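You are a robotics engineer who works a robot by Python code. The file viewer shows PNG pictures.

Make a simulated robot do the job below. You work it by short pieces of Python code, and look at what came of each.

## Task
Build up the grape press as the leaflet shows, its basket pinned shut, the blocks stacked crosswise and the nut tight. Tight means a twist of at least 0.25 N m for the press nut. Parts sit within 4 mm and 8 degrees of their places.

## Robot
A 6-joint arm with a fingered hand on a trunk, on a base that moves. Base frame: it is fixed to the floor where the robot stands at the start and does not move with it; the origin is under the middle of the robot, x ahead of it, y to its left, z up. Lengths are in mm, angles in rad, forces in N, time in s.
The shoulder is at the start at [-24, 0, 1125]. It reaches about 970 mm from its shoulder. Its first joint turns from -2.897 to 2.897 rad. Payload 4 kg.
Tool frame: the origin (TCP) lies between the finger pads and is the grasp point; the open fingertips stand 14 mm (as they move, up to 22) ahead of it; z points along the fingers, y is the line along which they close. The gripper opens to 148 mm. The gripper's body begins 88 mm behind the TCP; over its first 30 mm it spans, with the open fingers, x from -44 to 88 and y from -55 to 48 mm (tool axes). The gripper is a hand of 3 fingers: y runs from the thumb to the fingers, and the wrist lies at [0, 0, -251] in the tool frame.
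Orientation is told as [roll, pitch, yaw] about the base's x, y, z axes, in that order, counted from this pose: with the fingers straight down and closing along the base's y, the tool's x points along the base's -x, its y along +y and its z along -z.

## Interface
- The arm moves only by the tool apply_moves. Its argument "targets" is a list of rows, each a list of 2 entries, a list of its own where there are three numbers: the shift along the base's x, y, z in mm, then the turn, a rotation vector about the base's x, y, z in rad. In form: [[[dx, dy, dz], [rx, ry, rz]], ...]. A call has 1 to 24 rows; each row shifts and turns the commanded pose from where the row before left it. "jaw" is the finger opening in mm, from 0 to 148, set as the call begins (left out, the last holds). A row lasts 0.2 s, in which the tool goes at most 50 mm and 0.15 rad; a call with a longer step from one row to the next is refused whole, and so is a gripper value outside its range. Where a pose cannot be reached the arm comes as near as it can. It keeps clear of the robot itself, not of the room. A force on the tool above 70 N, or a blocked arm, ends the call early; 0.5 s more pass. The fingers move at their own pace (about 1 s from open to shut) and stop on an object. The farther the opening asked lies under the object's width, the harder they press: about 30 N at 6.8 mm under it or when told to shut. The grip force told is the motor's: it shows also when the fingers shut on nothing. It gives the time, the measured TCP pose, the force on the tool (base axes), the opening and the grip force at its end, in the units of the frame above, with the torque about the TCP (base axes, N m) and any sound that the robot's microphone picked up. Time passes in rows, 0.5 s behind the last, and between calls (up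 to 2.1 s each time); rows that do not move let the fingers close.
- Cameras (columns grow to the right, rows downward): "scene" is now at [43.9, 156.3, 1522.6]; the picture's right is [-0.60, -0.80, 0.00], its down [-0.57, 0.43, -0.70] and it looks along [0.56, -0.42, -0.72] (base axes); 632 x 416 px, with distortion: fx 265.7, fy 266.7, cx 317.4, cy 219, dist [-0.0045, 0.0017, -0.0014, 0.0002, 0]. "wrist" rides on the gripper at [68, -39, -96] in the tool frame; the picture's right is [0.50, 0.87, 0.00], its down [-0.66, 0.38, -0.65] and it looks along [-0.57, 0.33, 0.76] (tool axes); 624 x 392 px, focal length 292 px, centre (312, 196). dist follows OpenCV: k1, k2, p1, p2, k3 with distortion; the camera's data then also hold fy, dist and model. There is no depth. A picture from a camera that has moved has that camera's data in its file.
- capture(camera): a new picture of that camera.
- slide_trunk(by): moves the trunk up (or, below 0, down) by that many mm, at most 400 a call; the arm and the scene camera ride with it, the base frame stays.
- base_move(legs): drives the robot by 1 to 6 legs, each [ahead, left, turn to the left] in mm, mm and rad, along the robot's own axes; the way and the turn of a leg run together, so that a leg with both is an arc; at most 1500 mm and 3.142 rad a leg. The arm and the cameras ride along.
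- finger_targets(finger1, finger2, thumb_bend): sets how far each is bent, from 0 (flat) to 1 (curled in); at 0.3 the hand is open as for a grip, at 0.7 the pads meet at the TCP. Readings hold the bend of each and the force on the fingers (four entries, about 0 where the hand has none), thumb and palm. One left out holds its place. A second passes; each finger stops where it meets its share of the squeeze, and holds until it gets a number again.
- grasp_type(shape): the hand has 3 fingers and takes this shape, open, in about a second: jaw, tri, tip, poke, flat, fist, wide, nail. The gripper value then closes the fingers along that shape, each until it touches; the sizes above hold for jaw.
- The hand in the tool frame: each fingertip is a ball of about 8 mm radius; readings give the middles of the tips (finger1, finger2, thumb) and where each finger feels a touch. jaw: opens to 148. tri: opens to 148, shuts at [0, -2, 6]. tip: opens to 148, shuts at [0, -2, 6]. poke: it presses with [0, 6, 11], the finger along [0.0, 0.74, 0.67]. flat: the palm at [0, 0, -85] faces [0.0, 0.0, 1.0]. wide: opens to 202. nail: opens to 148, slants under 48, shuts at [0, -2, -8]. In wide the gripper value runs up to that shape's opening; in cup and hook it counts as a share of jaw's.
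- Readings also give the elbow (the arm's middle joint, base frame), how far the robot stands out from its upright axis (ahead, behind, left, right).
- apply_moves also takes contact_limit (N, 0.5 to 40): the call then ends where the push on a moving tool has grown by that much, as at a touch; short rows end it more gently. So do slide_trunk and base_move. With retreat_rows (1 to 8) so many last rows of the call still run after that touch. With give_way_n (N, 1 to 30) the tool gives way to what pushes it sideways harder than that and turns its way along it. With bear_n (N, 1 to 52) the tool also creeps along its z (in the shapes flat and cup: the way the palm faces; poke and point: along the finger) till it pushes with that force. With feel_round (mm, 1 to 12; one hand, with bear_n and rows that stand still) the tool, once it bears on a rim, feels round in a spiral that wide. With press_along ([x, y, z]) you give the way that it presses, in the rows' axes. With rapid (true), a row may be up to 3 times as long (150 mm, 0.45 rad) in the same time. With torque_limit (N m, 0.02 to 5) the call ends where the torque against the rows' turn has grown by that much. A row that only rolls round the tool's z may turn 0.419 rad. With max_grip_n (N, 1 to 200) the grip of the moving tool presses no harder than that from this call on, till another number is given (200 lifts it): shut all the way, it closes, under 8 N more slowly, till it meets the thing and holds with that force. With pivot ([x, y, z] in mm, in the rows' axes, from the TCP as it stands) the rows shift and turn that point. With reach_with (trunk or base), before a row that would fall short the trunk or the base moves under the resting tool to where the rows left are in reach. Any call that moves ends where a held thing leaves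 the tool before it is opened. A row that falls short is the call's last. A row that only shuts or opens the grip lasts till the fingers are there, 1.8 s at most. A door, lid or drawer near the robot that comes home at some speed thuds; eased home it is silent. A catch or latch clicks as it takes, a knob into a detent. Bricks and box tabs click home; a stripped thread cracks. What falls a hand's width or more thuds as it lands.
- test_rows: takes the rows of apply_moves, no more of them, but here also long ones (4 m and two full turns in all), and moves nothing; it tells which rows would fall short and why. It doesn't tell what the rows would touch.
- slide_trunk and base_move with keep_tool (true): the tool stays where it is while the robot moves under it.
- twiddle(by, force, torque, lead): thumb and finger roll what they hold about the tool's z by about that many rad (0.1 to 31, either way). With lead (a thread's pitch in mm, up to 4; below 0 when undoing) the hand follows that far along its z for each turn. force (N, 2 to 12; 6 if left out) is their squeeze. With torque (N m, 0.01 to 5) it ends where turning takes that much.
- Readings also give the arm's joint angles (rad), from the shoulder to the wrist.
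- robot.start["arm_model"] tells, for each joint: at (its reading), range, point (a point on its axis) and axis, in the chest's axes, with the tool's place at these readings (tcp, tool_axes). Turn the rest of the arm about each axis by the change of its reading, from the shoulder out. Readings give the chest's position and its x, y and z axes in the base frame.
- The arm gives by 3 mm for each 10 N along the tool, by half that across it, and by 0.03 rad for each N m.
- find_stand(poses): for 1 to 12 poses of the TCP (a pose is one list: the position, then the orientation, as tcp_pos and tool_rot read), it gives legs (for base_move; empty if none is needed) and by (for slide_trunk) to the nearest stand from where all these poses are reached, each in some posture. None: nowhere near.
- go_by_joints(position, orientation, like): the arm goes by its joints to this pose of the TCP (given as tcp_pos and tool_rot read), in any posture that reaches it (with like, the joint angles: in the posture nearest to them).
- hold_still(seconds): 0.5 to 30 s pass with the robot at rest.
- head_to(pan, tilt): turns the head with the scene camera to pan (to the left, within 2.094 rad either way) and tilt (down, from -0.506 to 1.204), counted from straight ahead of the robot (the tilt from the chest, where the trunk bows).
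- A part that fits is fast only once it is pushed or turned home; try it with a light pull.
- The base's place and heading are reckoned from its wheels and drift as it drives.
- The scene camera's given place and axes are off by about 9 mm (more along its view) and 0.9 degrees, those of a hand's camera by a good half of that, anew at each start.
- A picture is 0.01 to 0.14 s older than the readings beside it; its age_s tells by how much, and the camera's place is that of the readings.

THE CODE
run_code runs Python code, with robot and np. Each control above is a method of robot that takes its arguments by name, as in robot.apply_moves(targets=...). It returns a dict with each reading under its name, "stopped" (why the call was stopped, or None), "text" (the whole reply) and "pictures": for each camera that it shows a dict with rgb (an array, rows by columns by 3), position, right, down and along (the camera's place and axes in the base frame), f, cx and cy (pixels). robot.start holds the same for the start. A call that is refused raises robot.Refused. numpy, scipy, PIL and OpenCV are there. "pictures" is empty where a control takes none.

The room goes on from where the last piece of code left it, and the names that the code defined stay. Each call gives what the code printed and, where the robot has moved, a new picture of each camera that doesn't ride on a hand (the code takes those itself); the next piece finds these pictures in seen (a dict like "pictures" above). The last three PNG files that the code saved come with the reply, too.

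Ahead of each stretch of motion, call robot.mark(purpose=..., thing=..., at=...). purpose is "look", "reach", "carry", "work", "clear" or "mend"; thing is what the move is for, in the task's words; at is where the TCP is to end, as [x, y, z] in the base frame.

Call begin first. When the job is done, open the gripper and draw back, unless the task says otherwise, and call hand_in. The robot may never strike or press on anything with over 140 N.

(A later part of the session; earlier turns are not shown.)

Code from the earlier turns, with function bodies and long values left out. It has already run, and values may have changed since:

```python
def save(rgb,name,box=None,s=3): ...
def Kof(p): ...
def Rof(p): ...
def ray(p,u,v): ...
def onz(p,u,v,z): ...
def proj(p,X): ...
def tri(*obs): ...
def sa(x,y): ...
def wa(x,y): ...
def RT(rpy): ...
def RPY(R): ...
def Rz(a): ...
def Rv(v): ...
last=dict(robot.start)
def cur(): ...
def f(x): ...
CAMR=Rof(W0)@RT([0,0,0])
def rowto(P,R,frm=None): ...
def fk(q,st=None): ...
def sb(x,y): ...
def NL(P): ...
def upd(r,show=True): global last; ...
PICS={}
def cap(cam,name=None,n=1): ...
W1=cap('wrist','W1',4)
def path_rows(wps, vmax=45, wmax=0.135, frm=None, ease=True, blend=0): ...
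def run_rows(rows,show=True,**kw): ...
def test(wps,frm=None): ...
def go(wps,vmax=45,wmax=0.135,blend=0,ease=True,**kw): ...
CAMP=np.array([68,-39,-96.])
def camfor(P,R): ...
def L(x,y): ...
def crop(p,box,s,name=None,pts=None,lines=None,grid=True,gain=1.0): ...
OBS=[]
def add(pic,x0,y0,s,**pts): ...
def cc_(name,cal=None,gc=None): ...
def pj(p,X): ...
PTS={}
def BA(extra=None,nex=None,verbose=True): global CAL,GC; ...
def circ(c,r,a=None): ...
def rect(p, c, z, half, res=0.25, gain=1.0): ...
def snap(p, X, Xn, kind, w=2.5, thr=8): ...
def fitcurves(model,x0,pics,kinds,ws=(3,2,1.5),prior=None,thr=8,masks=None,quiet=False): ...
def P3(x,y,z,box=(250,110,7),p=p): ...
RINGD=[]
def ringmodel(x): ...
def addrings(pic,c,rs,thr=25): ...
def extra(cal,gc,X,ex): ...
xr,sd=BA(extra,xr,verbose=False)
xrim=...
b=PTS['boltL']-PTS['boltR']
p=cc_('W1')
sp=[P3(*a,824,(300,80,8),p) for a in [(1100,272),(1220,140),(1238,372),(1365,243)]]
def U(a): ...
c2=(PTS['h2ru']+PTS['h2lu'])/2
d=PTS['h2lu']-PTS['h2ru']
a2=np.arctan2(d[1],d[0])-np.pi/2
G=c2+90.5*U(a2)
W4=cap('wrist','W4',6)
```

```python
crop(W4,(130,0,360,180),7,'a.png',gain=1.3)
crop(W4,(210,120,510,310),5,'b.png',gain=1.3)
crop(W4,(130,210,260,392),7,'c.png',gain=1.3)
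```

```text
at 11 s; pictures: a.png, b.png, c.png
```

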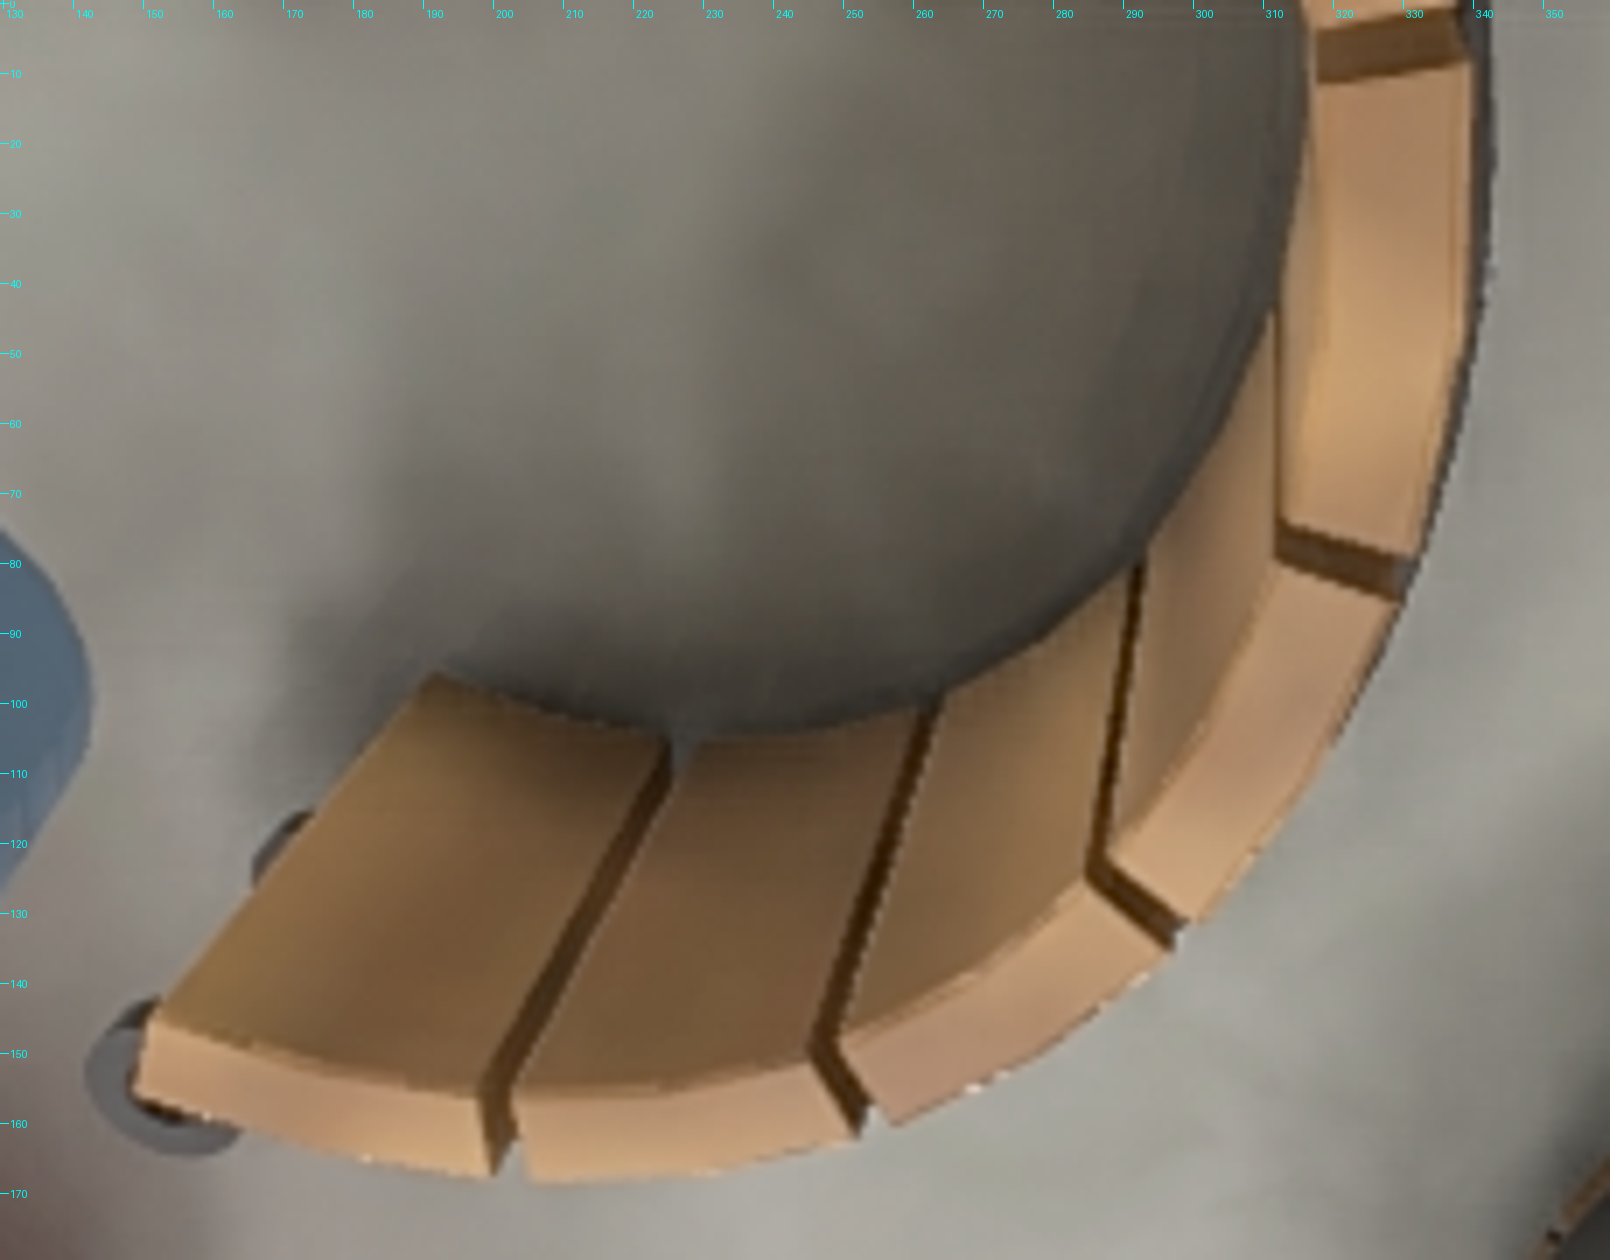

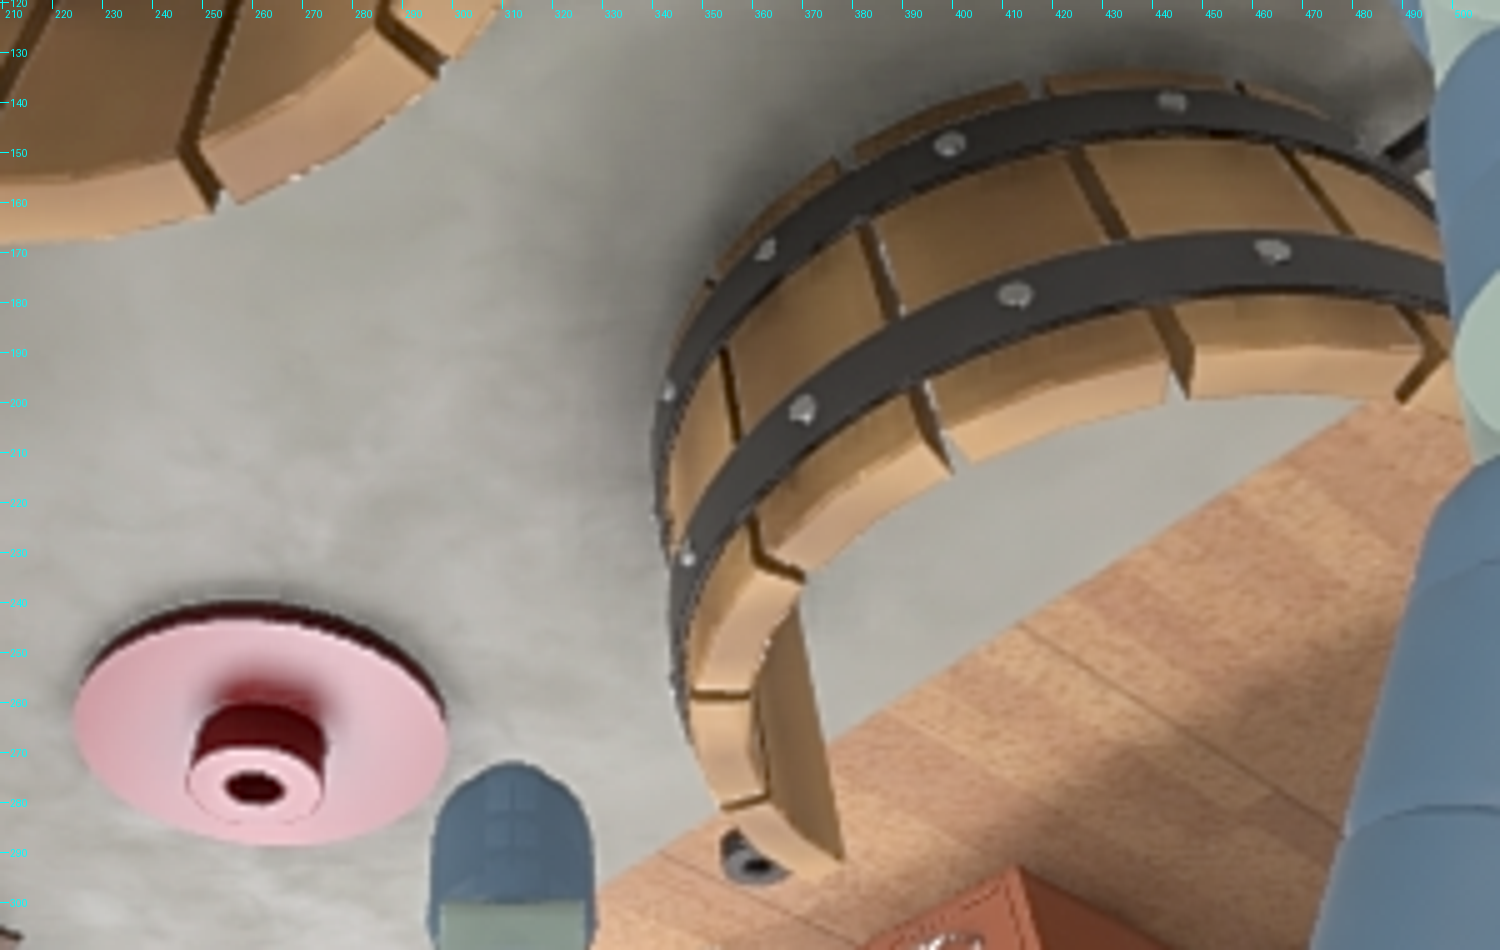

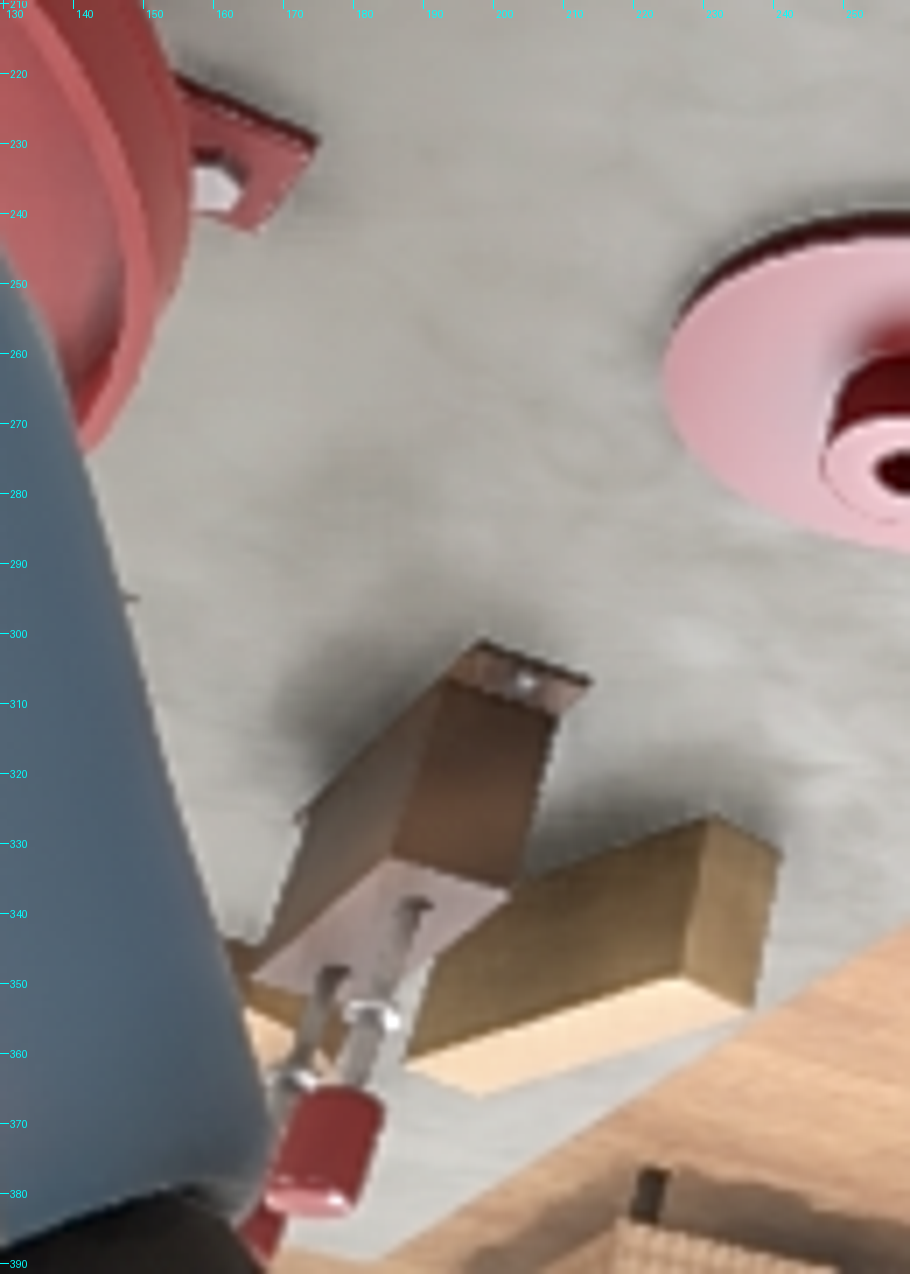

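```python
add('W4',130,0,7,h2ei=(155,1013),h2eo=(135,1093),h2g1=(511,1181),h2g2=(876,1135),h2g3=(1189,936),h2g4=(1413,578),h2g5=(1468,33),h2eb=(437,670))
add('W3',250,110,7,h2ei=(257,433),h2eo=(190,437),h2g1=(285,618),h2g2=(446,745),h2g3=(653,806),h2g4=(871,791),h2g5=(1092,712),h2eb=(297,158))
add('W4',210,120,5,plate=(254,788),u3=(687,558),u4=(803,409),u5=(1015,295),l3=(668,391),l4=(765,249),l5=(949,145),h1ru=(757,864),u6=(1273,251))
add('W3',130,190,6,u6=(1386,516))
addrings('W4',xr[:3],[xr[3]+xr[4]*j for j in range(4)],60)
print([(a,b,len(o)) for a,b,o in RINGD if a=='W4'])
RINGD=[d for d in RINGD if d[0]!='W4']
xr,sd=BA(extra,xr,verbose=False);print(xr,sd)
c2=(PTS['h2ru']+PTS['h2lu'])/2;d=PTS['h2lu']-PTS['h2ru'];a2=np.arctan2(d[1],d[0])-np.pi/2
print(c2,np.degrees(a2),np.linalg.norm(d[:2]))
for k in ['h2ei','h2eo','h2g1','h2g2','h2g3','h2g4','h2g5','h2eb','h2ru','h2rl','h2lu','h2ll']:
    v=Rz(-a2)@(PTS[k]-[c2[0],c2[1],0]);print(k,v,round(np.hypot(*v[:2]),1),round(np.degrees(np.arctan2(v[1],v[0])),1))
for k in ['h1ru','h1lu','h1rl','h1ll','u1','u2','u3','u4','u5','u6','l4','sptop']: print(k,PTS[k])
```

```text
[('W4', 0, 15), ('W4', 1, 7), ('W4', 2, 6), ('W4', 3, 8)]
W [-5.8  4.4 -2.7  2.9  1.5 -7.6] +- [0.7 0.7 0.6 0.4 0.9 0.8] S [-22.6  -5.3 -22.1  -1.2  -4.8  11.7] +- [1.3 1.2 0.8 1.1 1.3 1. ] {'g0': array([ 3.9, -1. ,  6.7])}
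S2 rms 0.31 [('b1d', np.float64(1.1))]
W1 rms 0.34 [('u5', np.float64(1.6))]
W2 rms 0.23 []
W3 rms 0.19 []
W0 rms 0.29 [('b1a', np.float64(1.0))]
S0 rms 0.19 []
W4 rms 0.18 []
[ 573.9 -282.5  821.    23.4   14. ] [0.3 0.3 1.1 0.1 0. ]
[691.7 -18.  836.4] -1.628675965892591 216.04864997820496
h2ei [  2.4 -80.8 853.3] 80.9 -88.3
h2eo [  2.4 -91.6 853.7] 91.6 -88.5
h2g1 [ 40.  -81.6 855.1] 90.8 -63.9
h2g2 [ 72.  -56.8 854.5] 91.8 -38.3
h2g3 [ 90.1 -20.  853.9] 92.2 -12.5
h2g4 [ 91.2  20.  851.5] 93.4 12.4
h2g5 [ 72.8  56.9 852.9] 92.4 38.0
h2eb [  2.8 -80.  763.9] 80.1 -88.0
h2ru [   0.  -108.   832.4] 108.0 -90.0
h2rl [   0.  -108.   782.2] 108.0 -90.0
h2lu [  0.  108.  840.3] 108.0 90.0
h2ll [  0.1 108.  790.2] 108.0 89.9
h1ru [ 947.1 -205.7  840.6]
h1lu [986.5   6.3 832.6]
h1rl [ 947.2 -205.6  790.4]
h1ll [983.2   6.4 784.8]
u1 [ 928.9 -186.   836.7]
u2 [ 894.9 -161.7  836. ]
u3 [ 875.4 -124.3  836.1]
u4 [873.1 -81.6 835.6]
u5 [891.  -43.2 834.7]
u6 [922.2 -15.2 835.2]
l4 [873.  -81.6 785.5]
sptop [ 573.9 -282.6  974.4]
at 11 s; pictures: none, as the robot has not moved
```

```python
CS=[p['tcp'][1].T@(np.array(p['position'])-p['tcp'][0]) for k,p in PICS.items() if k[0]=='W']
print(np.array(CS))
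def campose():
    p=robot.capture(camera='wrist')['pictures']['wrist']
    R=Rof(p).T@CAMR
    return np.array(p['position']),R
def cur():
    pos,R=campose()
    return pos-R@CAMP,R
_upd=upd
def upd(r,show=True):
    global CAMP
    _upd(r,show)
    if 'pictures' in r and 'wrist' in r['pictures']:
        p=r['pictures']['wrist'];R=Rof(p).T@CAMR
        CS.append(R.T@(np.array(p['position'])-r['tcp_pos']))
    return r
CAMP=np.mean(CS+[np.array([68,-39,-96.])]*3,0);print(CAMP,cur()[0])
def hand(): print('tips',last['fingertips'],'forces',last['finger forces'],'bend',last['bend'])
G=c2+90.5*U(a2);G[2]=825
go([(G,RT([0,0,a2-np.pi/2]))],vmax=35,jaw=56)
hand();print(cur()[0],G)
W5=cap('wrist','W5',3);crop(W5,(0,0,624,392),2,'a.png')
```

```text
[[ 67.3 -41.3 -97.1]
 [ 66.  -40.  -96. ]
 [ 68.3 -40.7 -95.6]
 [ 68.  -39.5 -96.8]
 [ 68.3 -39.2 -97.4]]
[ 67.8 -39.7 -96.4] [779.9 -22.6 933.1]
t 13.1 stop None | pos [782.5, -19.6, 823.7] rot [0.005, 0.003, -1.596] F [0.0, -0.1, -0.6] M [-0.01, 0.02, -0.05] gap 54.4 ff 0.1 q [-0.452, 0.86, 0.0, 1.415, -0.084, 0.744, 0.37]
    ["joints allow a turn about the tool's z of: [2.618, -3.316]"]
tips [[26.8, 15.0, 4.6], [-26.6, 15.4, 4.7], [-0.1, -38.4, 5.7]] forces [0.1, 0.0, 0.0, 0.0, 0.0, 0.1] bend [0.58, 0.58, 0.54]
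[783.2 -20.6 824.4] [782.2 -20.6 825. ]
at 13 s; pictures: scene, a.png
```

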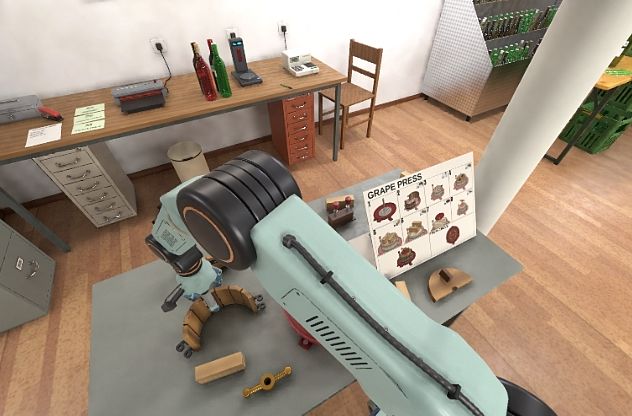

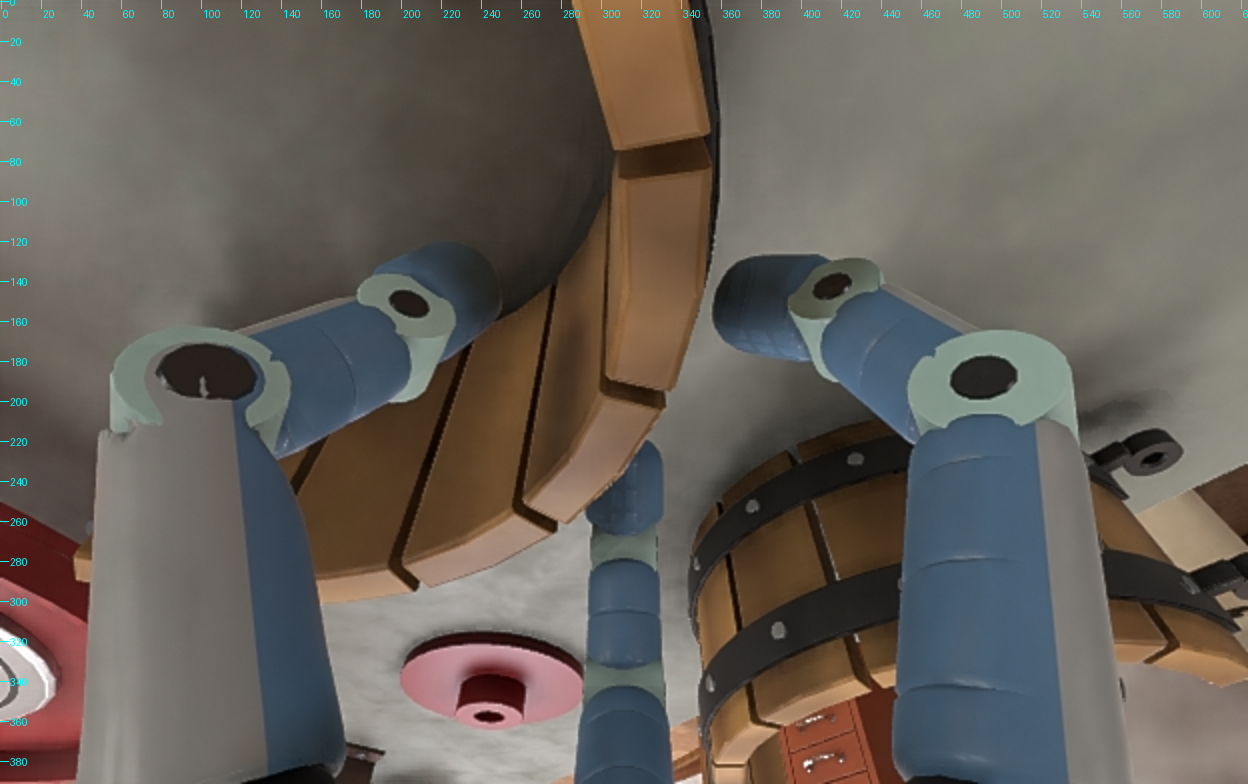

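```python
crop(W5,(180,40,380,380),4,'b.png',gain=1.3)
crop(W5,(330,200,624,380),5,'c.png',gain=1.3)
Z=[[0,0,0],[0,0,0]]
def grip(jaw,n=1,**kw):
    r=upd(robot.apply_moves(targets=[Z]*n,jaw=jaw,**kw));hand();return r
grip(0)
W6=cap('wrist','W6',3);crop(W6,(0,0,624,392),2,'a.png')
```

```text
t 15.8 stop None | pos [782.2, -19.2, 823.4] rot [0.005, 0.003, -1.596] F [0.0, 0.5, -0.1] M [0.01, -0.02, 0.01] gap 14.1 ff 29.6 q [-0.454, 0.86, 0.0, 1.419, -0.084, 0.74, 0.372]
    ['mean force: [0.29, -0.22, -0.16]', 'touch: [-, -, [-0.6, -12.2, 5.5]]', "joints allow a turn about the tool's z of: [2.618, -3.316]"]
tips [[4.1, 4.9, 5.3], [-5.5, 5.1, 2.6], [-0.6, -16.7, 4.8]] forces [0.0, 0.1, 0.0, 0.1, 28.0, 0.0] bend [0.71, 0.71, 0.64]
at 16 s; pictures: scene, b.png, c.png, a.png
```

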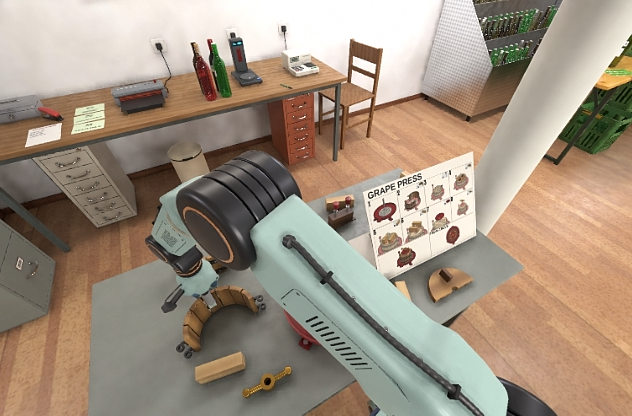

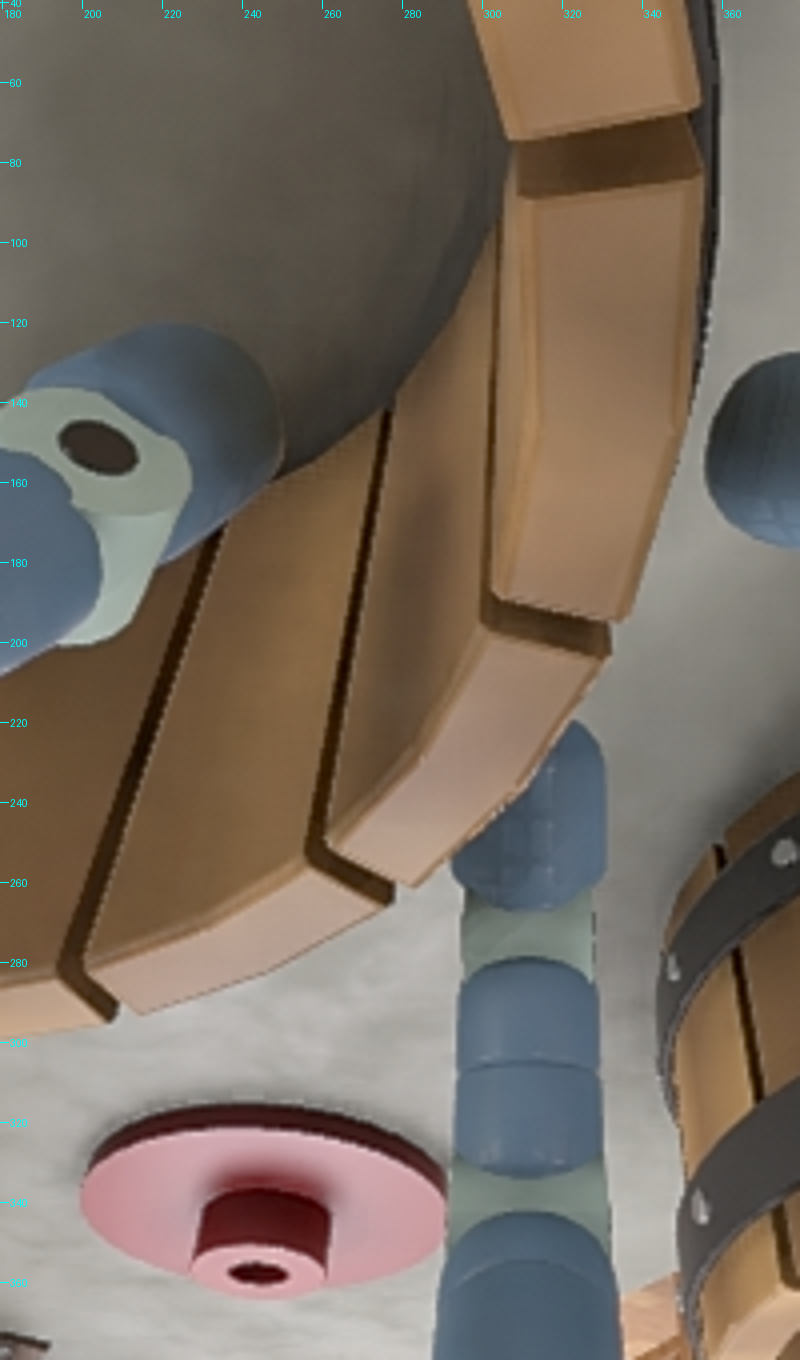

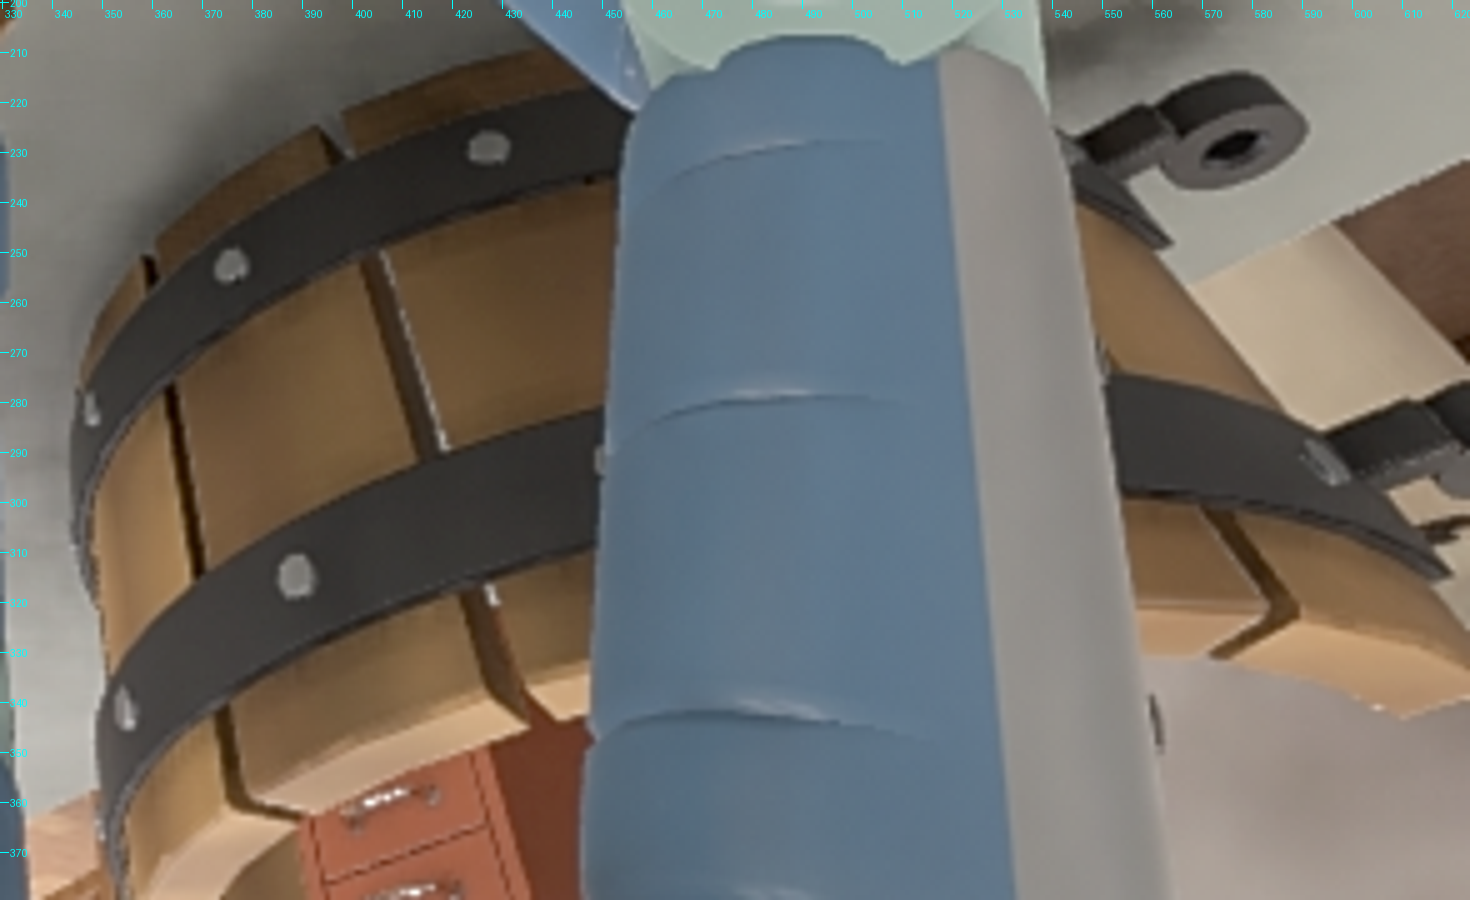

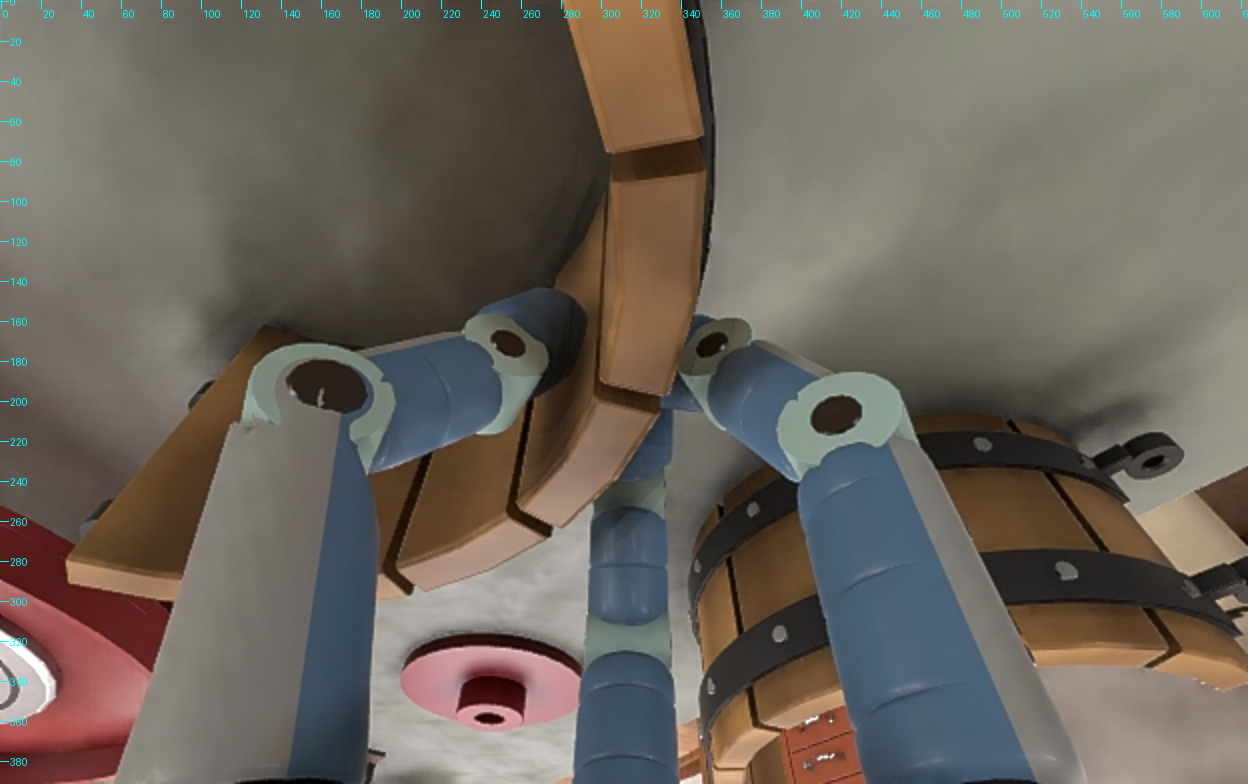

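```python
add('W5',180,40,4,h2g4=(702,140),h2g3=(619,639),h2g2=(404,895),h2g1=(127,1019),plate=(258,1273))
add('W5',330,200,5,l3=(91,409),l4=(231,265),l5=(488,148),u3=(125,708),u4=(296,577),h1ll=(1234,148))
xr,sd=BA(extra,xr,verbose=False);print(xr,sd)
c2=(PTS['h2ru']+PTS['h2lu'])/2;d=PTS['h2lu']-PTS['h2ru'];a2=np.arctan2(d[1],d[0])-np.pi/2
print(c2,np.degrees(a2),np.linalg.norm(d[:2]))
for k in ['h2ei','h2eo','h2g1','h2g2','h2g3','h2g4','h2g5','h2eb','h2ru','h2rl','h2lu','h2ll']:
    v=Rz(-a2)@(PTS[k]-[c2[0],c2[1],0]);print(k,v,round(np.hypot(*v[:2]),1),round(np.degrees(np.arctan2(v[1],v[0])),1))
P,R=cur();Tg2=(P.copy(),R.copy());print(P)
robot.mark(purpose='carry',thing='basket half',at=[685,-302,875])
go([(P+[0,0,85],R)],vmax=30);hand()
W7=cap('wrist','W7',3);S7=cap('scene','S7',3);crop(W7,(0,0,624,392),2,'a.png');crop(S7,(130,230,290,380),6,'b.png')
```

```text
W [-7.   3.2 -4.   2.3  2.5 -8.4] +- [0.6 0.6 0.5 0.4 0.9 0.8] S [-21.6  -6.  -22.7  -1.5  -6.2  11. ] +- [1.3 1.2 0.8 1.1 1.3 1. ] {'g0': array([ 4.5, -0.8,  6.7])}
S2 rms 0.32 [('b1d', np.float64(1.2))]
W1 rms 0.34 [('u5', np.float64(1.5))]
W2 rms 0.23 []
W3 rms 5.03 [('h2g1', np.float64(11.6)), ('h2g2', np.float64(2.4)), ('h2g3', np.float64(12.2)), ('h2g4', np.float64(35.0))]
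W0 rms 0.28 [('b1a', np.float64(0.9))]
S0 rms 0.20 []
W4 rms 14.55 [('h2g1', np.float64(45.6)), ('h2g2', np.float64(40.5)), ('h2g3', np.float64(36.9)), ('h2g4', np.float64(46.0)), ('u3', np.float64(1.2))]
W5 rms 2.93 [('h2g4', np.float64(13.0)), ('h2g3', np.float64(1.2)), ('h2g1', np.float64(4.2))]
[ 573.7 -282.5  822.    23.4   14. ] [0.3 0.3 1.1 0.1 0. ]
[691.8 -18.  837.2] -1.6992255583958868 216.22735859426518
h2ei [  2.2 -80.9 854.4] 80.9 -88.4
h2eo [  2.2 -91.6 854.7] 91.7 -88.6
h2g1 [ 74.6 -86.5 838. ] 114.2 -49.2
h2g2 [106.5 -61.6 822.4] 123.0 -30.0
h2g3 [117.4 -16.9 803.9] 118.6 -8.2
h2g4 [100.7  33.6 770.6] 106.2 18.4
h2g5 [ 72.5  56.9 854.2] 92.1 38.1
h2eb [  2.7 -80.  764.9] 80.1 -88.1
h2ru [  -0.  -108.1  833.3] 108.1 -90.0
h2rl [   0.  -108.   782.9] 108.0 -90.0
h2lu [ -0.  108.1 841.2] 108.1 90.0
h2ll [  0.1 108.1 791. ] 108.1 90.0
[782.3 -20.8 823.7]
t 17.7 stop None | pos [781.6, -19.9, 909.5] rot [-0.001, 0.0, -1.598] F [1.0, 0.8, -3.9] M [0.01, -0.15, -0.02] gap 14.0 ff 30.2 q [-0.463, 0.714, 0.0, 1.424, -0.075, 0.887, 0.367]
    ['touch: [-, -, [0.4, -12.5, 5.0]]', "joints allow a turn about the tool's z of: [2.618, -3.316]"]
tips [[4.1, 4.9, 5.3], [-5.5, 5.1, 2.6], [-0.6, -16.7, 4.8]] forces [0.0, 0.0, 0.1, 0.1, 28.4, 0.0] bend [0.71, 0.71, 0.64]
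at 18 s; pictures: scene, a.png, b.png
```

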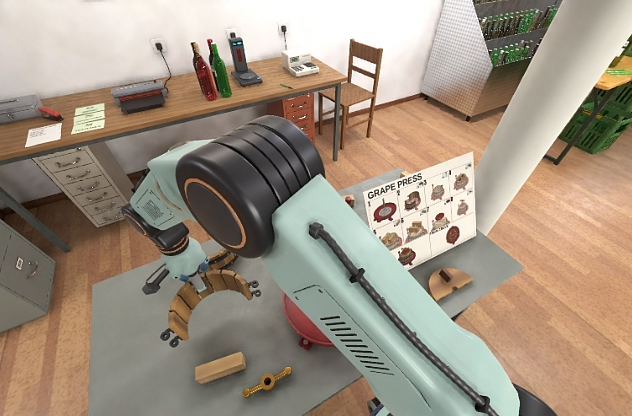

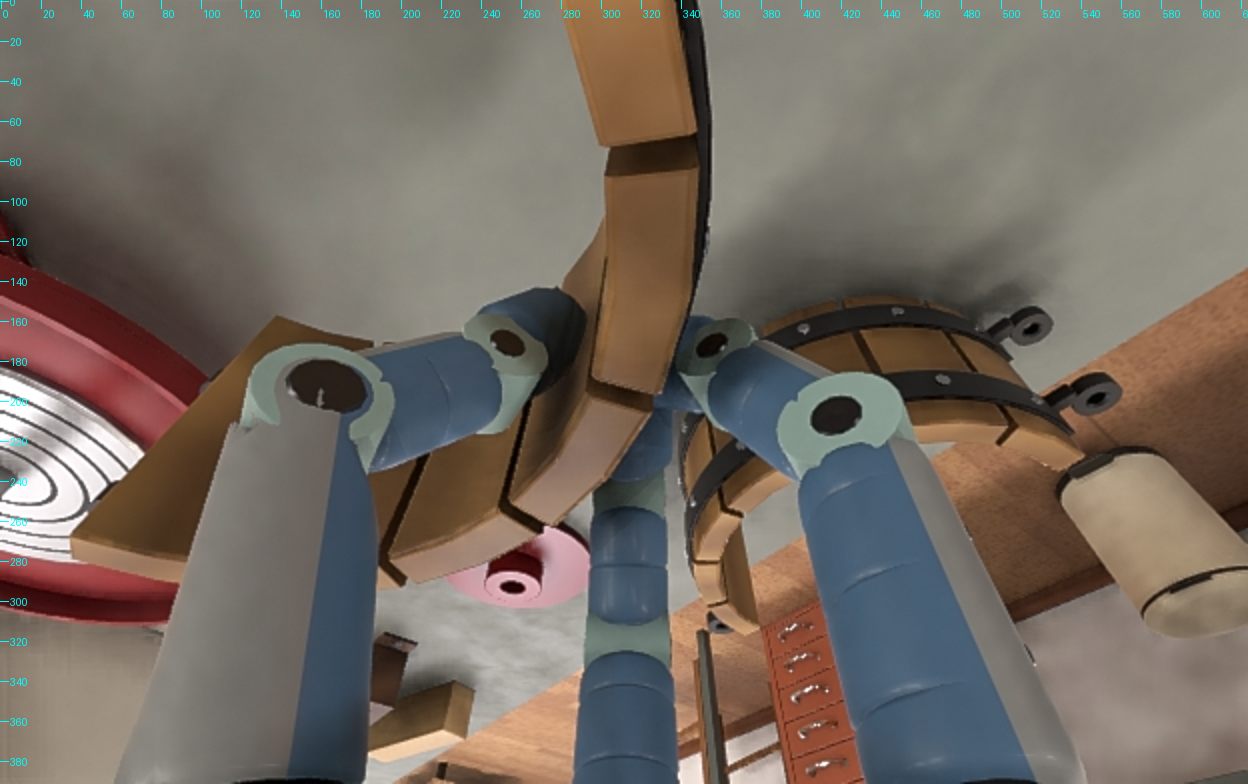

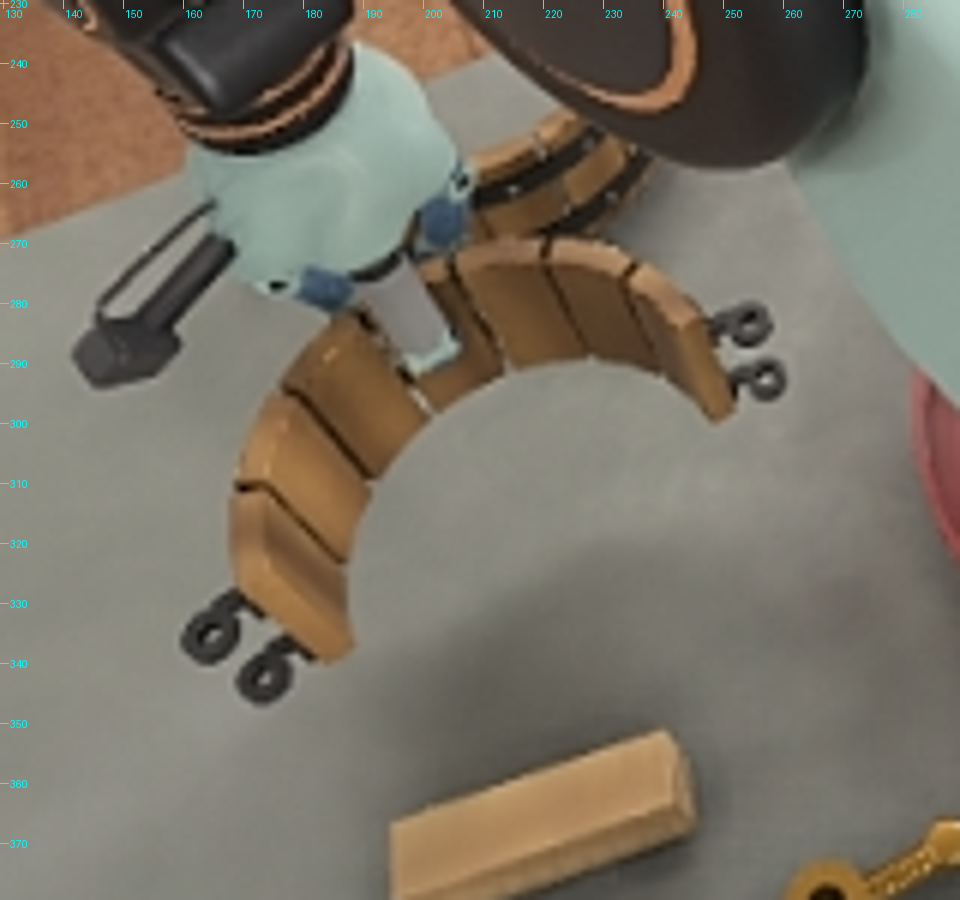

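```python
OBS=[(o[0],'h2g%d'%(int(o[1][-1])+1),o[2],o[3]) if o[0]=='W5' and o[1].startswith('h2g') else o for o in OBS]
for k in ['h2g1','h2g2','h2g3','h2g4','h2g5']: PTS.pop(k)
add('W7',0,0,2,h1lu=(1097,398),h1ll=(1033,327),plate=(512,587),u6=(942,379),l5=(804,328))
xr,sd=BA(extra,xr,verbose=False);print(xr,sd)
c2=(PTS['h2ru']+PTS['h2lu'])/2;d=PTS['h2lu']-PTS['h2ru'];a2=np.arctan2(d[1],d[0])-np.pi/2
print(c2,np.degrees(a2),np.linalg.norm(d[:2]))
for k in ['h2ei','h2eo','h2g1','h2g2','h2g3','h2g4','h2g5','h2eb','h2ru','h2rl','h2lu','h2ll']:
    v=Rz(-a2)@(PTS[k]-[c2[0],c2[1],0]);print(k,v,round(np.hypot(*v[:2]),1),round(np.degrees(np.arctan2(v[1],v[0])),1))
crop(W7,(20,40,380,310),4,'a.png',gain=1.4);crop(W6,(20,40,380,310),4,'b.png',gain=1.4)
```

```text
W [-5.4  4.3 -2.5  2.7  1.5 -7.5] +- [0.6 0.6 0.5 0.3 0.8 0.7] S [-22.9  -4.  -22.6  -0.2  -4.8  11.9] +- [1.2 1.2 0.8 1.1 1.3 0.9] {'g0': array([ 3.8, -1.2,  6.8])}
S2 rms 0.34 [('h1lu', np.float64(0.9)), ('b1d', np.float64(1.1))]
W1 rms 0.36 [('u5', np.float64(1.6))]
W2 rms 0.23 []
W3 rms 0.23 []
W0 rms 0.29 [('b1a', np.float64(1.1))]
S0 rms 0.21 []
W4 rms 0.39 [('h2g4', np.float64(1.0)), ('u3', np.float64(1.1))]
W5 rms 0.24 []
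W7 rms 0.78 [('h1ll', np.float64(1.5)), ('l5', np.float64(1.6))]
[ 574.1 -282.6  821.1   23.4   14. ] [0.2 0.3 1.  0.1 0. ]
[691.9 -18.2 836.4] -1.571089982205243 215.99888442956131
h2ei [  2.2 -80.7 853.5] 80.8 -88.5
h2eo [  2.2 -91.5 853.9] 91.5 -88.6
h2g1 [ 39.7 -81.5 855.3] 90.7 -64.0
h2g2 [ 72.1 -57.  854.2] 91.9 -38.3
h2g3 [ 89.7 -19.9 854.3] 91.9 -12.5
h2g4 [ 90.4  20.  853.8] 92.6 12.5
h2g5 [ 72.7  56.7 854.1] 92.3 38.0
h2eb [  2.6 -80.  764.2] 80.0 -88.1
h2ru [  -0.  -108.   832.3] 108.0 -90.0
h2rl [   0.  -107.9  782.2] 107.9 -90.0
h2lu [  0.  108.  840.5] 108.0 90.0
h2ll [  0.1 108.  790.4] 108.0 89.9
at 18 s; pictures: a.png, b.png
```

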